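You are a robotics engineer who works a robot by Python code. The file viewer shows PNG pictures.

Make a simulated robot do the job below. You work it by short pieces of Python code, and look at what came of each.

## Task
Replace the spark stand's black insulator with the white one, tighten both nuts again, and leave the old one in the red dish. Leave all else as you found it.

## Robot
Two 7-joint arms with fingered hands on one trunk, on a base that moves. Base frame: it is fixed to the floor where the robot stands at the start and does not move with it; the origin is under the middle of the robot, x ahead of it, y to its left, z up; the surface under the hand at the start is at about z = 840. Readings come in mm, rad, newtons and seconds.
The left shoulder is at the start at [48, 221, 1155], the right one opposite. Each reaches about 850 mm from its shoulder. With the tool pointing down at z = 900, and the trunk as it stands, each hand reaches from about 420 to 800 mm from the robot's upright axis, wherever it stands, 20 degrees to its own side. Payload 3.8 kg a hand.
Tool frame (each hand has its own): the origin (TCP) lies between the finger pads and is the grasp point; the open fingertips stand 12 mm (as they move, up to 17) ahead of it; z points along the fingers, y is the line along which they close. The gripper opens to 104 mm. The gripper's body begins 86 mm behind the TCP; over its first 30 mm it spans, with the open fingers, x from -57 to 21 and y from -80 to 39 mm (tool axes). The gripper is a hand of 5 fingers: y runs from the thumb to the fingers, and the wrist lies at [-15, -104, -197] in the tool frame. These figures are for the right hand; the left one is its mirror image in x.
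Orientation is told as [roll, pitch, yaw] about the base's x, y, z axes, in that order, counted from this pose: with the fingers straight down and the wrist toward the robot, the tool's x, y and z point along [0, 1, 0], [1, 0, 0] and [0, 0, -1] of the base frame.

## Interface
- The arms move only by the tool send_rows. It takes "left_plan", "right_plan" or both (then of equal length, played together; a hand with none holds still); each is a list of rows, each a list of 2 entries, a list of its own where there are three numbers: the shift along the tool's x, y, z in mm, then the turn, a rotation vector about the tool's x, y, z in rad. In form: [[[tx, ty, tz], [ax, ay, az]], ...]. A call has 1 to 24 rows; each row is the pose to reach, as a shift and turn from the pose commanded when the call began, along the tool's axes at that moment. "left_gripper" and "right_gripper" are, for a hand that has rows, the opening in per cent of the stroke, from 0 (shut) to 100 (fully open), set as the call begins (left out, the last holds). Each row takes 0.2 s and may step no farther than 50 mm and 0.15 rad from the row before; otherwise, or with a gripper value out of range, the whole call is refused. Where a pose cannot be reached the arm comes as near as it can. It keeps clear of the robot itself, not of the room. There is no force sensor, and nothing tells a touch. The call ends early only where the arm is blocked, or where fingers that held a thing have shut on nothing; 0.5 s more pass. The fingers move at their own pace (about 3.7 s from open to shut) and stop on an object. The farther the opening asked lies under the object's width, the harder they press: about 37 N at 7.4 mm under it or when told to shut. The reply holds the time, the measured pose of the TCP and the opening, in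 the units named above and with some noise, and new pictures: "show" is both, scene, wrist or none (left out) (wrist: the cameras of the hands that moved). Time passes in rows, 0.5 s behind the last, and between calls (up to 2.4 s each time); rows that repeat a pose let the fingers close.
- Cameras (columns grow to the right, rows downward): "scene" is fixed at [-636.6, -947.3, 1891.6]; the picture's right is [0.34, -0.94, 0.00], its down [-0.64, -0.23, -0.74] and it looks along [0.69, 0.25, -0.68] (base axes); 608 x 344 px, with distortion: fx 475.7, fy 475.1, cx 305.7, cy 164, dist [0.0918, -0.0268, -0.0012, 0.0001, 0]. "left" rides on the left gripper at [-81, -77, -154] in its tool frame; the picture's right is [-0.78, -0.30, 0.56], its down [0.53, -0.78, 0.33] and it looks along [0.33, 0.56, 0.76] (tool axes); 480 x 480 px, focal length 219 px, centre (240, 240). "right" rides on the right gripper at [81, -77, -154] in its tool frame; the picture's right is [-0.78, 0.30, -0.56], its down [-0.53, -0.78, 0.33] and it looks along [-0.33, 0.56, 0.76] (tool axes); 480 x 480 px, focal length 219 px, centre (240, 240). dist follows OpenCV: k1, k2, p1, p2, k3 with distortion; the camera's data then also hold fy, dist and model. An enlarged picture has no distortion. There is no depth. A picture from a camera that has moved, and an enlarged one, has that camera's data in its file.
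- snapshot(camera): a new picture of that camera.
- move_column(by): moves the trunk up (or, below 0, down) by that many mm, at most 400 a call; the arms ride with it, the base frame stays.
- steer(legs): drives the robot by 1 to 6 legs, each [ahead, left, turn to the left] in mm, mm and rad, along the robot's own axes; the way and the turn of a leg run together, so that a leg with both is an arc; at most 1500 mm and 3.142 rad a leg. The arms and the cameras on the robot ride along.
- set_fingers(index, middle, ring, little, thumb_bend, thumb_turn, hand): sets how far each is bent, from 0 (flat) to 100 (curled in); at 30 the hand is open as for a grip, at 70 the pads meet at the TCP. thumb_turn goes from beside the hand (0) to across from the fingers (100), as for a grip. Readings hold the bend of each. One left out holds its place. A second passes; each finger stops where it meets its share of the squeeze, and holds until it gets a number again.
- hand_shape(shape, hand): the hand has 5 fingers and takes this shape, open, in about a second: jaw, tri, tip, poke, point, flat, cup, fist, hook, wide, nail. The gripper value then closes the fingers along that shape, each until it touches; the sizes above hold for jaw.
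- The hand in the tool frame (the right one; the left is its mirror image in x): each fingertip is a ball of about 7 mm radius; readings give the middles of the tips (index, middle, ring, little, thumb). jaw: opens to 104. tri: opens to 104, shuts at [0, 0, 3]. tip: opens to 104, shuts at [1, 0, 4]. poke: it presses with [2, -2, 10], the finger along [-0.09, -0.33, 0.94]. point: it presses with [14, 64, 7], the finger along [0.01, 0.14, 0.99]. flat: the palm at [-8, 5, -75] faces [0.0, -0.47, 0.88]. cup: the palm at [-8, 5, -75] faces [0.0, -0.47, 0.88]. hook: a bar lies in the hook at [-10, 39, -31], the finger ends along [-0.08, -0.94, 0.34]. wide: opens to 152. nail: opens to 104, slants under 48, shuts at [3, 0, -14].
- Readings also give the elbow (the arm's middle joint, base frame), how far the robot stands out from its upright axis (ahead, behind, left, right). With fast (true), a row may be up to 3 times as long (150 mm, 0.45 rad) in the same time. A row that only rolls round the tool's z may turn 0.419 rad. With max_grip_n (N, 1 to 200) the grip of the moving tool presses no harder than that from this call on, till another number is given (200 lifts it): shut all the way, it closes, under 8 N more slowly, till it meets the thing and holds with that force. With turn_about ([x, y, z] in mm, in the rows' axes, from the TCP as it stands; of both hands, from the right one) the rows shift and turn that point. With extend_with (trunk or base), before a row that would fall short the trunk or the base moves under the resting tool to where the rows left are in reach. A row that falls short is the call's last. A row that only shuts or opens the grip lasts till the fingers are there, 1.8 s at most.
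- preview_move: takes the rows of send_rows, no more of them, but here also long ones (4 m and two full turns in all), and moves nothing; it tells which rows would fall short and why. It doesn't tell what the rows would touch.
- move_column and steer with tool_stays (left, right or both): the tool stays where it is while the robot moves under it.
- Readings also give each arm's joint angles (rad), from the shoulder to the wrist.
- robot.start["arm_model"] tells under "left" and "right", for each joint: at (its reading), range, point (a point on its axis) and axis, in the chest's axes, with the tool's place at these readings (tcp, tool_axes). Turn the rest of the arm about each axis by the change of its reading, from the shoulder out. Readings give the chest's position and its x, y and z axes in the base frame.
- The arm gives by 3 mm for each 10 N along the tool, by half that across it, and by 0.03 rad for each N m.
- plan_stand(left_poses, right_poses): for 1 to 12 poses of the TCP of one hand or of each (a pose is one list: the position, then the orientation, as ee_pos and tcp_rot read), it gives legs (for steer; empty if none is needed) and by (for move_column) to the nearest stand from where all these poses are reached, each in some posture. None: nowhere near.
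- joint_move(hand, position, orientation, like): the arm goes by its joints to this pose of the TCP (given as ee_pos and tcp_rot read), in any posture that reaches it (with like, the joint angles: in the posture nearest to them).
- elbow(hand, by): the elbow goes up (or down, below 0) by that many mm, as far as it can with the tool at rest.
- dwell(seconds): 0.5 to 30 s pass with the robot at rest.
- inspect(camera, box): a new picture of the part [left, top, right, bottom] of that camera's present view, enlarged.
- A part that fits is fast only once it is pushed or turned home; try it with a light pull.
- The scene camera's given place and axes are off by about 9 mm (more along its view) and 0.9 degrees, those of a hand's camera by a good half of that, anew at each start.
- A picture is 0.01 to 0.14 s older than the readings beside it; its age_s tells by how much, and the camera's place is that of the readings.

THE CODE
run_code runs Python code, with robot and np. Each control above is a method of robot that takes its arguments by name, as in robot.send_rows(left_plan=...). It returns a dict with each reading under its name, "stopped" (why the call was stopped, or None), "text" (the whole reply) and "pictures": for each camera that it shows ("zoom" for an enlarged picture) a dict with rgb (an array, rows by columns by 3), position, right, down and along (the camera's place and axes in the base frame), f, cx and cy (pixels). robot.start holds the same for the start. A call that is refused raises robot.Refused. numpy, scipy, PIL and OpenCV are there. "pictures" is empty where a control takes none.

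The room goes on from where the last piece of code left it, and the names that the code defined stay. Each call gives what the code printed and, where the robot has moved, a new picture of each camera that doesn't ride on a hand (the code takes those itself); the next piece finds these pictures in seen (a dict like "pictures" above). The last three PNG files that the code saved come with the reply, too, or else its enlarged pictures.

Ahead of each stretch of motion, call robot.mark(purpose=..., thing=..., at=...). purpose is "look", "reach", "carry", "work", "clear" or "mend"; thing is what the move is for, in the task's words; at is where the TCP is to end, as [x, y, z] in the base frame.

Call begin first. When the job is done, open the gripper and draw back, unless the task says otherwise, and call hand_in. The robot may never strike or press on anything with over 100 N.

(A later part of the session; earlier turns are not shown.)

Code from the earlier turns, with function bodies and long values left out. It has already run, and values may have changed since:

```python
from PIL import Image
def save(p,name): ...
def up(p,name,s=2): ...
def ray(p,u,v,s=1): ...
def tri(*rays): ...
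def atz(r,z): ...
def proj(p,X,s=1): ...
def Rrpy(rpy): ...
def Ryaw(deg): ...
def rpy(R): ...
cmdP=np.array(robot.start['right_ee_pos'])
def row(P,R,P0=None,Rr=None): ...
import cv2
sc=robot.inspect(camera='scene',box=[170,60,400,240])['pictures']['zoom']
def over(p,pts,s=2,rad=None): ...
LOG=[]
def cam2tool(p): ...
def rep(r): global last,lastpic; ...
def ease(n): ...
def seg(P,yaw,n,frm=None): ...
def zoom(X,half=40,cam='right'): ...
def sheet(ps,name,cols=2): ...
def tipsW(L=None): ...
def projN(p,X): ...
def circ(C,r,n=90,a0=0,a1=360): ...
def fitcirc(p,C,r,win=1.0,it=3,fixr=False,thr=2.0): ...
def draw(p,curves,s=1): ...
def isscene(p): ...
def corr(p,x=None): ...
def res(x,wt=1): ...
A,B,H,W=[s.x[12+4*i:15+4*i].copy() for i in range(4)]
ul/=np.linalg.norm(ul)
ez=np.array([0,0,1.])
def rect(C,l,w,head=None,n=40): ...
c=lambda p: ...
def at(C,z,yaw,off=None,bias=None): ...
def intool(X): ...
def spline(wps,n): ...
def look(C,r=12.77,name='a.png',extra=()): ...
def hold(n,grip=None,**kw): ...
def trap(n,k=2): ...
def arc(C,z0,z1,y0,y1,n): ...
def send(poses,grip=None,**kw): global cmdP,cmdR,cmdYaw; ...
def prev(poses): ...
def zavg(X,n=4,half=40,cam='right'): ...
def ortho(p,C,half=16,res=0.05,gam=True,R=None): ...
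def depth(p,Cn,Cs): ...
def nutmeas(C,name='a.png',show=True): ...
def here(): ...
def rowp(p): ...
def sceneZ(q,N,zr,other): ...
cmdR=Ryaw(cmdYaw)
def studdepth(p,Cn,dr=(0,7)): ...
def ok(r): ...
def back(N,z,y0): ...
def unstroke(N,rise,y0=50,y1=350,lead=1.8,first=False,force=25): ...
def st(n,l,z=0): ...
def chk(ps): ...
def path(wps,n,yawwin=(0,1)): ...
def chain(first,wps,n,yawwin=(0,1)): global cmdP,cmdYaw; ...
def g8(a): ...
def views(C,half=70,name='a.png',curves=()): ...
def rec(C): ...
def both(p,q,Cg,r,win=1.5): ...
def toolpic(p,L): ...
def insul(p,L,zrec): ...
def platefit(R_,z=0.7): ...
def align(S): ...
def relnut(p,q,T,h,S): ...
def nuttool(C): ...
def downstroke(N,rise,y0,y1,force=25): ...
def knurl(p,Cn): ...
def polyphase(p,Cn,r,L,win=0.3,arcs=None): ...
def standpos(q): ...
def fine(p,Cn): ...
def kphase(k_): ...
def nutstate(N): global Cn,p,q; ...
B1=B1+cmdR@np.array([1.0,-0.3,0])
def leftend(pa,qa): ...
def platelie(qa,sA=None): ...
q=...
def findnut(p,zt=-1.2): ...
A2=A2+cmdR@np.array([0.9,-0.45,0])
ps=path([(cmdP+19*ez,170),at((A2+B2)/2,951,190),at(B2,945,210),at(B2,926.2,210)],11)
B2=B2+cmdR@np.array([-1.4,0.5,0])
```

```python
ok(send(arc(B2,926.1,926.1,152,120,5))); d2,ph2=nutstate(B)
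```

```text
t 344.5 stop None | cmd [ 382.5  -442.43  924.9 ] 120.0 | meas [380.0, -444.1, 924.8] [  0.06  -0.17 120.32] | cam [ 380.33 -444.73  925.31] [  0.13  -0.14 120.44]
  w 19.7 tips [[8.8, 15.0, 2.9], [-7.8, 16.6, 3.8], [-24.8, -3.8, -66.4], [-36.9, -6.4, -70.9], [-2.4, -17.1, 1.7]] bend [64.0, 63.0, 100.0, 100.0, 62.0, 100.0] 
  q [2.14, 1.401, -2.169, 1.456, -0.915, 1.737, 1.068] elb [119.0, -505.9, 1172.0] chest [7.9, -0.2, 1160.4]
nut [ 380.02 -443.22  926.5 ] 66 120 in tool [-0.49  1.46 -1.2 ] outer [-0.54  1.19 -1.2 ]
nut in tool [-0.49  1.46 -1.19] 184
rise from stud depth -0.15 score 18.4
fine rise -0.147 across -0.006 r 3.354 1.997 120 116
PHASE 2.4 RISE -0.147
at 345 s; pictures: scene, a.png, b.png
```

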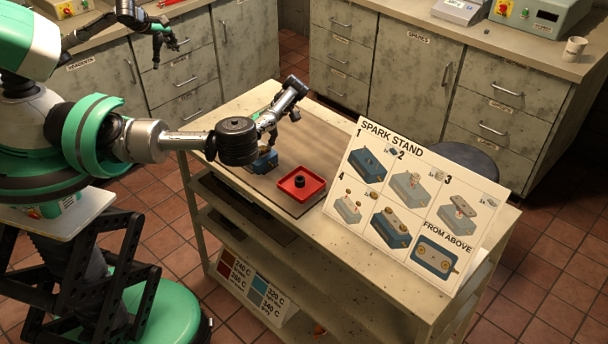

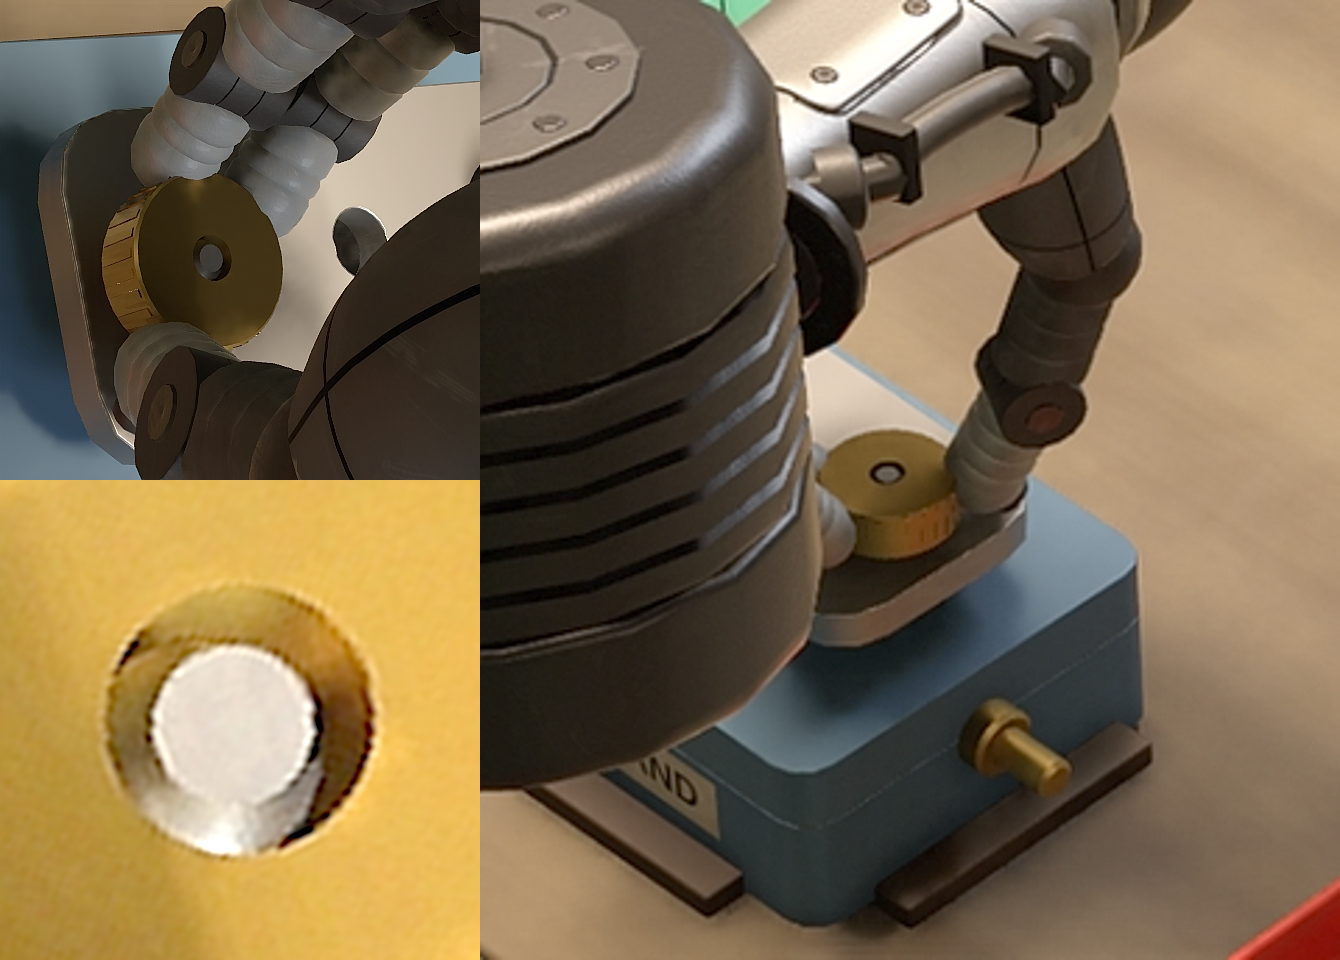

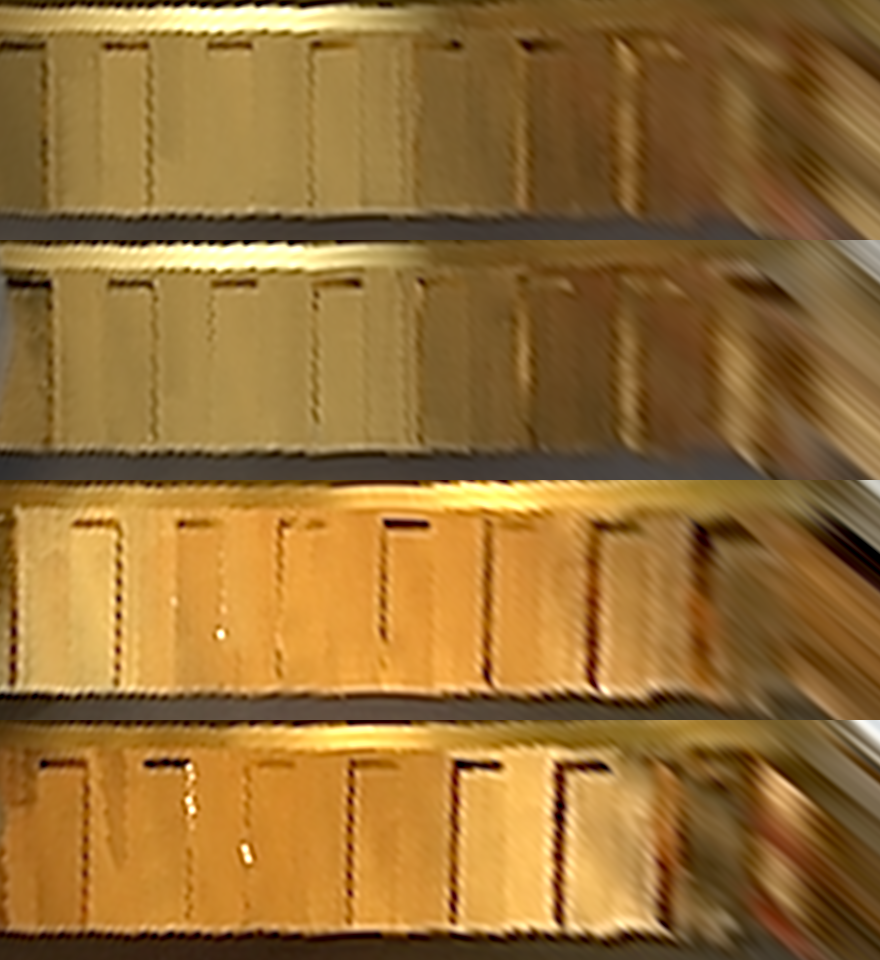

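```python
ok(send(arc(B2,926.1,926.0,120,75,6))); d3,ph3=nutstate(B)
```

```text
t 346.2 stop None | cmd [ 381.09 -442.92  924.8 ] 75.0 | meas [375.7, -442.9, 925.5] [ 0.11 -0.4  75.29] | cam [ 374.24 -442.08  926.51] [ 0.28 -0.45 75.32]
  w 18.6 tips [[7.5, 11.5, 2.9], [-7.5, 17.4, 3.2], [-24.8, -3.8, -66.4], [-36.9, -6.4, -70.9], [4.8, -14.4, 2.3]] bend [67.0, 61.0, 100.0, 100.0, 63.0, 99.0] 
  q [2.145, 1.723, -2.049, 1.688, -0.997, 1.403, 1.744] elb [36.2, -514.7, 1133.9] chest [6.2, 0.3, 1160.4]
nut [ 373.8  -439.67  927.73] 53 39 in tool [ 1.04  2.24 -1.2 ] outer [ 1.12  2.31 -1.2 ]
nut in tool [-5.55  0.63 -1.19] 187
rise from stud depth -0.15 score 29.1
fine rise -0.154 across -0.007 r 3.326 1.996 120 120
PHASE 10.2 RISE -0.154
at 346 s; pictures: scene, a.png, b.png
```

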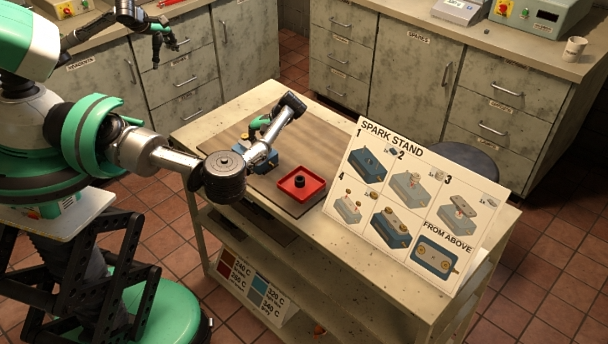

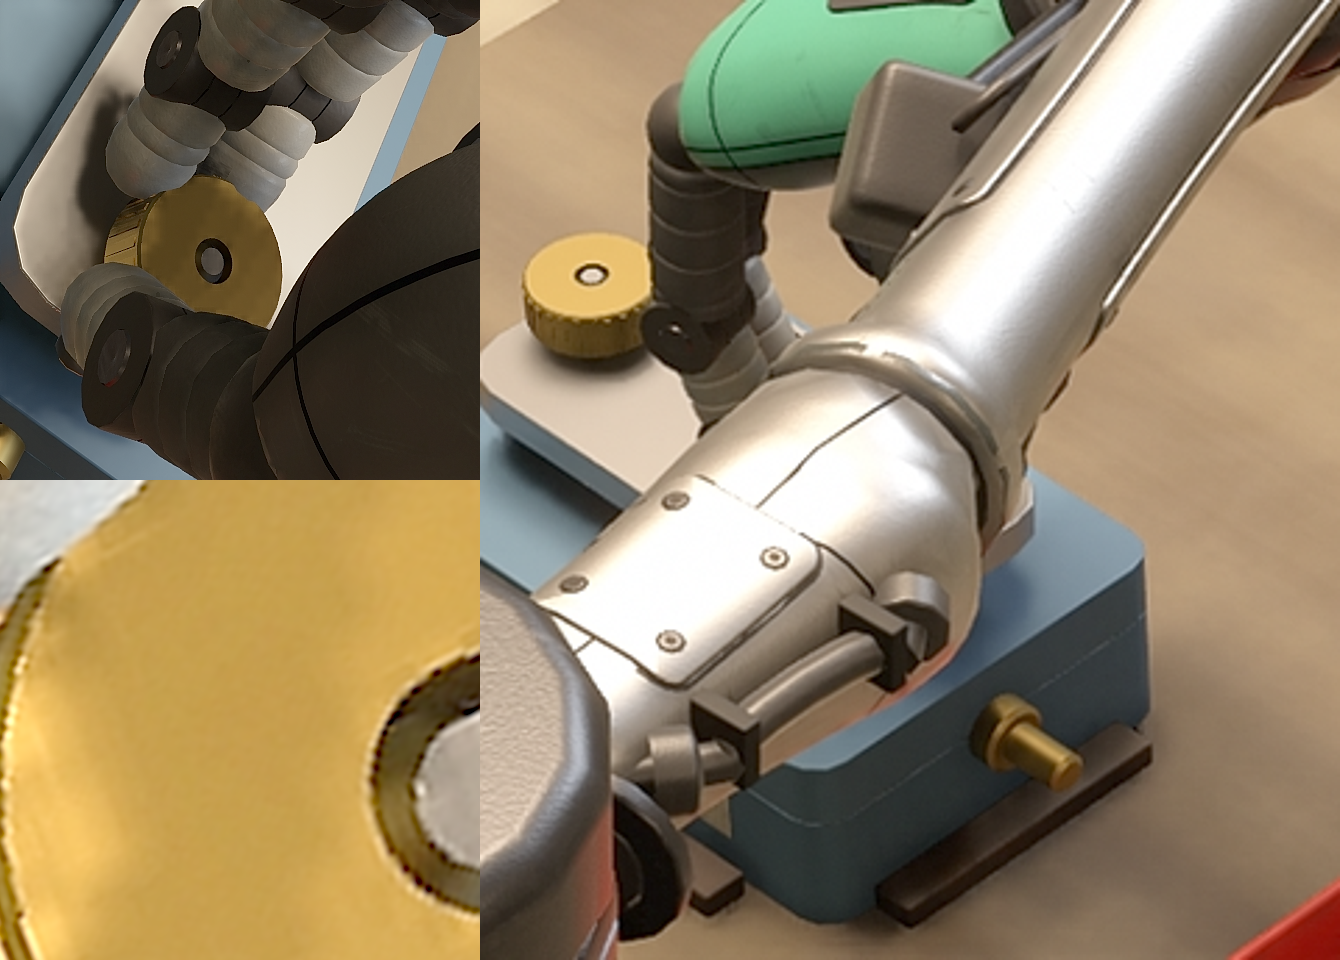

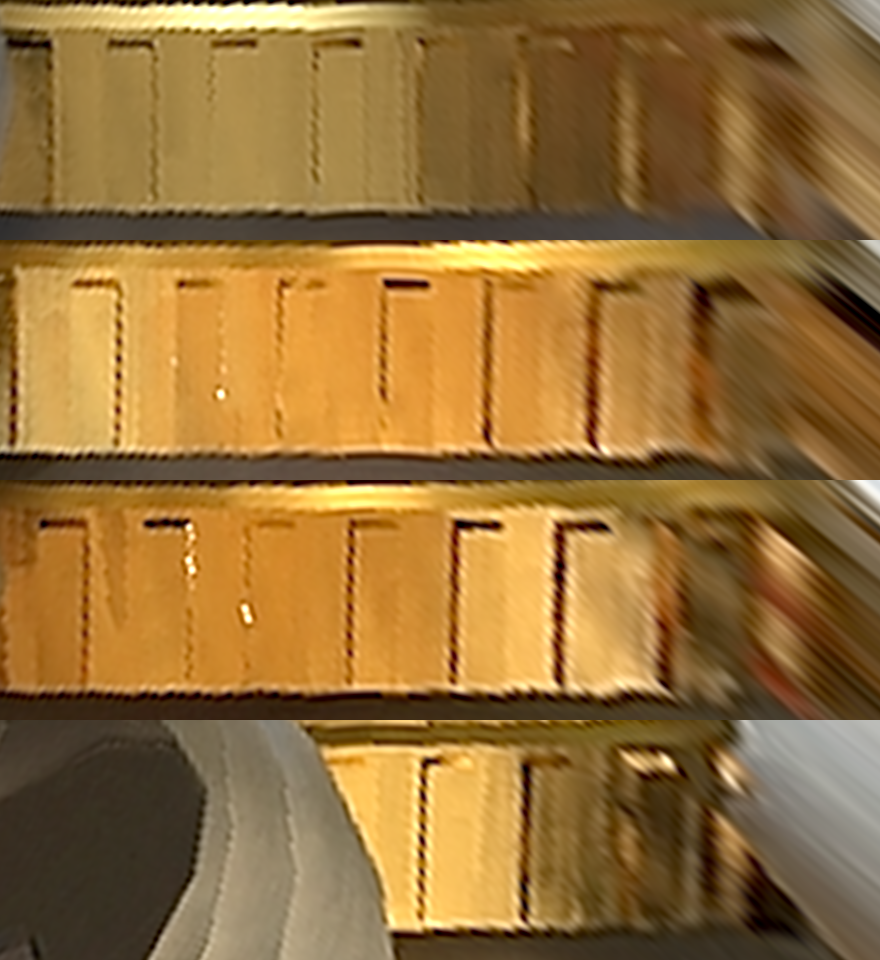

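```python
robot.mark(purpose='clear',thing='right nut',at=[370.,-405.,1072.])
ok(hold(1,grip=40))
ps=path([(cmdP+30*ez,75),(np.array([370,-405,1071.]),60)],9,(0.25,1))
assert chk(ps) and prev(ps); ok(send(ps,grip=100))
pA_=zavg(A,6); pB_=zavg(B,6); qf=zavg(H,4,29,'scene')
for pp,X in ((pA_,A),(pB_,B)):
    C_,r,n=fitcirc(pp,X+[-1,-1.3,0],12.77,3,it=5,fixr=True); C_=fitcirc(pp,C_,3.35,0.5)[0]; print(C_,n); fine(pp,C_)
full=robot.snapshot(camera='right')['pictures']['right']; mid=zavg(H,3,55)
sheet([full,mid['rgb'].astype(np.uint8)],'a.png'); im=Image.open('a.png'); im.resize((1680,840),Image.BICUBIC).save('a.png')
sc2=robot.inspect(camera='scene',box=[170,60,400,240])['pictures']['zoom']; sheet([sc,sc2],'b.png',1); im=Image.open('b.png'); im.resize((1216,1384),Image.BICUBIC).save('b.png')
```

```text
t 347.9 stop None | cmd [ 381.09 -442.92  924.8 ] 75.0 | meas [379.8, -443.7, 926.1] [-0.11 -0.23 75.11] | cam [ 378.37 -445.85  926.05] [-0.12 -0.29 75.22]
  w 41.4 tips [[7.7, 27.6, 4.7], [-7.9, 27.9, 3.9], [-25.2, -7.3, -55.9], [-36.6, -8.7, -63.4], [-1.1, -29.1, 3.7]] bend [54.0, 54.0, 95.0, 97.0, 54.0, 100.0] 
  q [2.145, 1.716, -2.049, 1.679, -0.997, 1.398, 1.74] elb [39.1, -515.3, 1134.8] chest [7.3, -1.1, 1159.8]
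rows 9 max step 23.9 0.044
every row is in reach
t 350.1 stop None | cmd [ 370. -405. 1071.] 60.0 | meas [367.6, -404.7, 1070.8] [ 0.11  0.17 60.16] | cam [ 367.48 -405.7  1072.04] [ 0.13  0.06 60.2 ]
  w 95.4 tips [[8.7, 57.6, 3.3], [-7.7, 58.2, 4.4], [-25.2, -7.3, -55.9], [-36.7, -8.3, -62.3], [-0.3, -58.6, 1.8]] bend [32.0, 30.0, 95.0, 96.0, 34.0, 97.0] 
  q [2.372, 1.766, -1.817, 1.88, -1.066, 1.574, 2.335] elb [29.0, -509.8, 1133.0] chest [7.1, -0.8, 1160.0]
[ 414.1  -364.    926.75] 110
rise from stud depth -0.11 score 113.4
fine rise -0.072 across 0.002 r 3.311 2.07 120 120
[ 381.3  -441.61  926.63] 111
rise from stud depth -0.07 score 135.0
fine rise -0.053 across 0.0 r 3.315 2.044 120 120
at 356 s; pictures: scene, a.png, b.png
```

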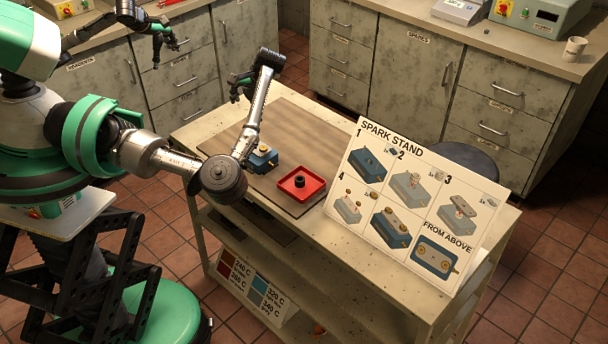

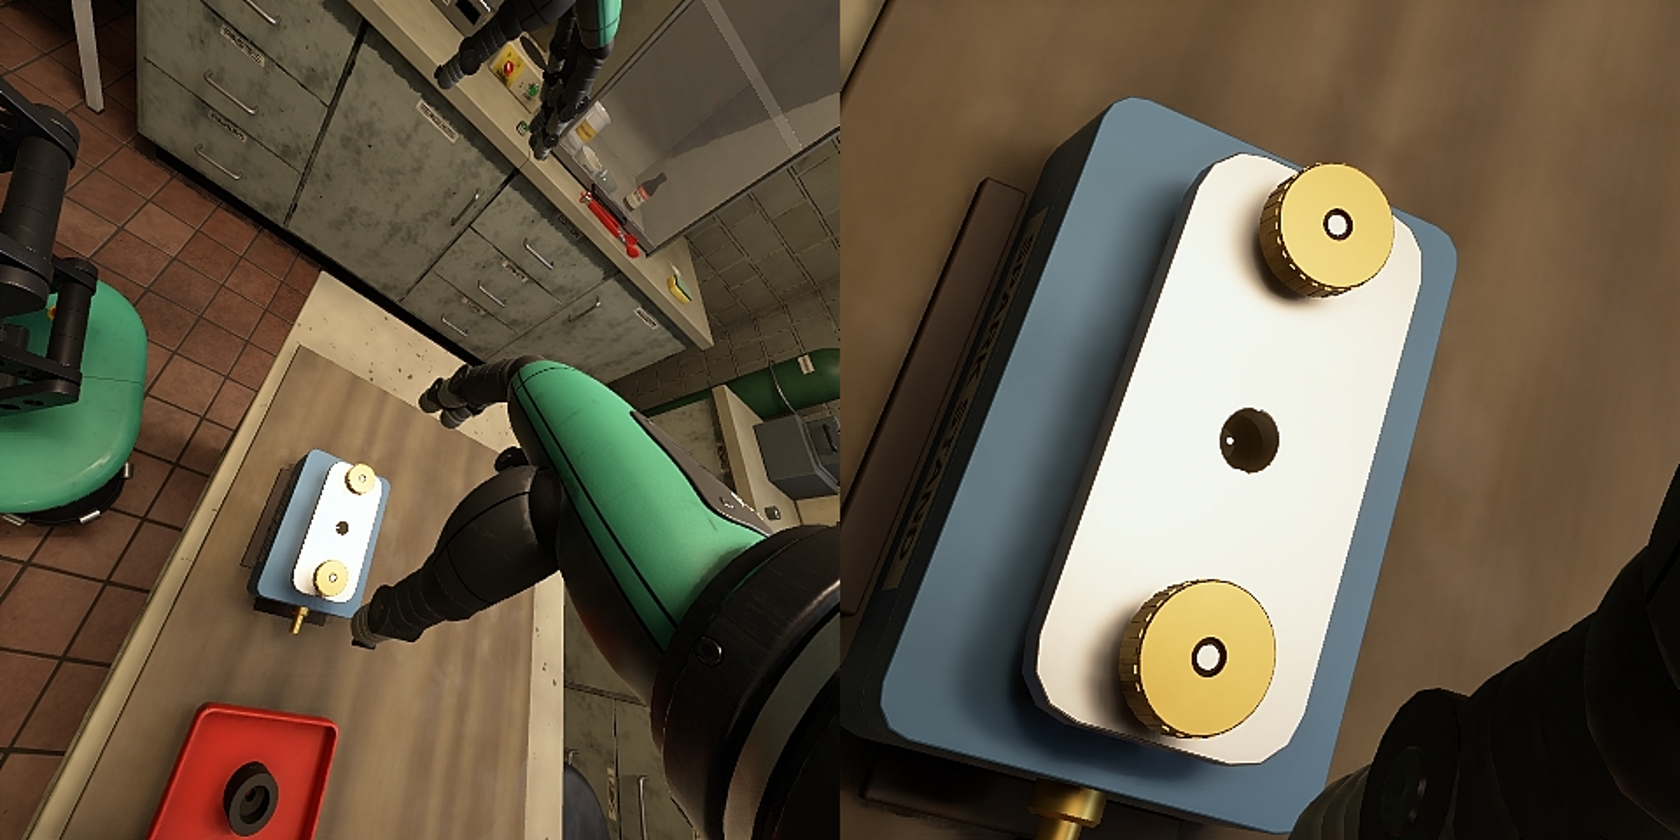

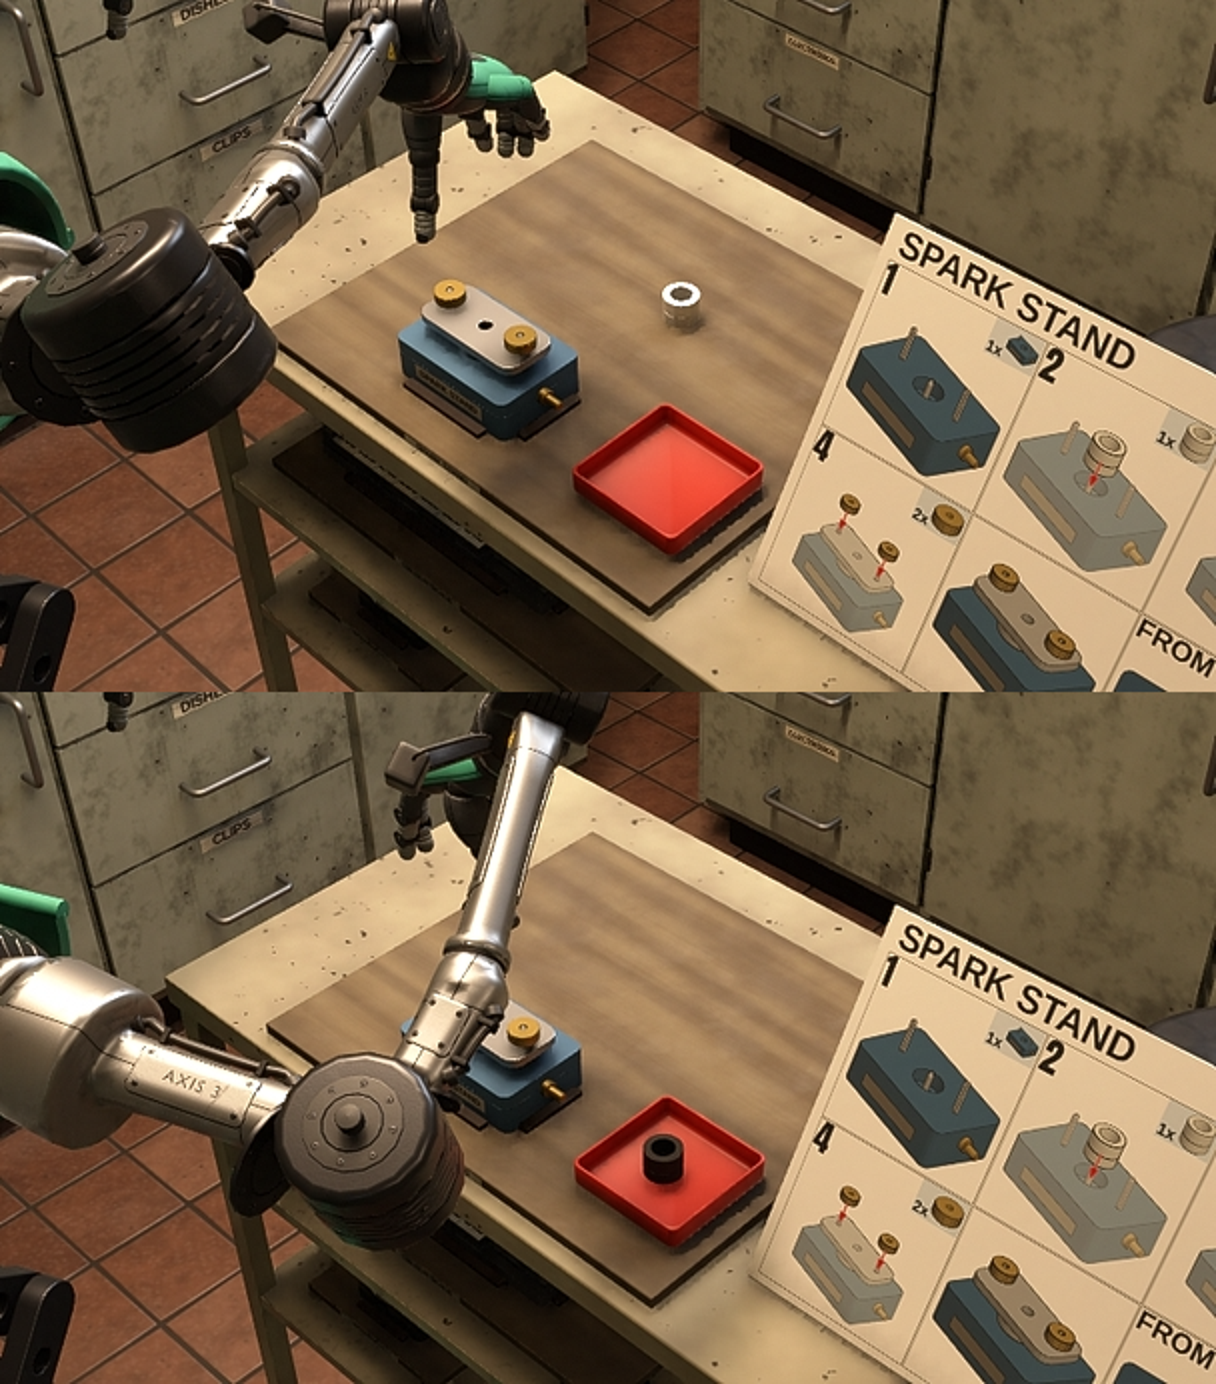

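```python
g0=cv2.cvtColor(sc['rgb'],cv2.COLOR_RGB2GRAY).astype(np.float32); g1=cv2.cvtColor(sc2['rgb'],cv2.COLOR_RGB2GRAY).astype(np.float32)
for nm,(x0,y0,x1,y1) in dict(card=(420,100,600,330),mat_corner=(295,280,365,320),dish_corner=(355,215,392,262),cart_corner=(270,25,310,60),cabinet=(360,0,520,90)).items():
    s2,_=cv2.phaseCorrelate(g0[y0:y1,x0:x1].copy(),g1[y0:y1,x0:x1].copy(),cv2.createHanningWindow((x1-x0,y1-y0),cv2.CV_32F)); print(nm,np.array(s2)*1500/sc['f'],'mm')
```

```text
card [0.   0.01] mm
mat_corner [1.78 0.25] mm
dish_corner [ 1.16 -0.09] mm
cart_corner [0.37 0.75] mm
cabinet [0.04 0.02] mm
at 356 s; pictures: none, as the robot has not moved
```

Request:
hand_in()

```text
Handed in.
```

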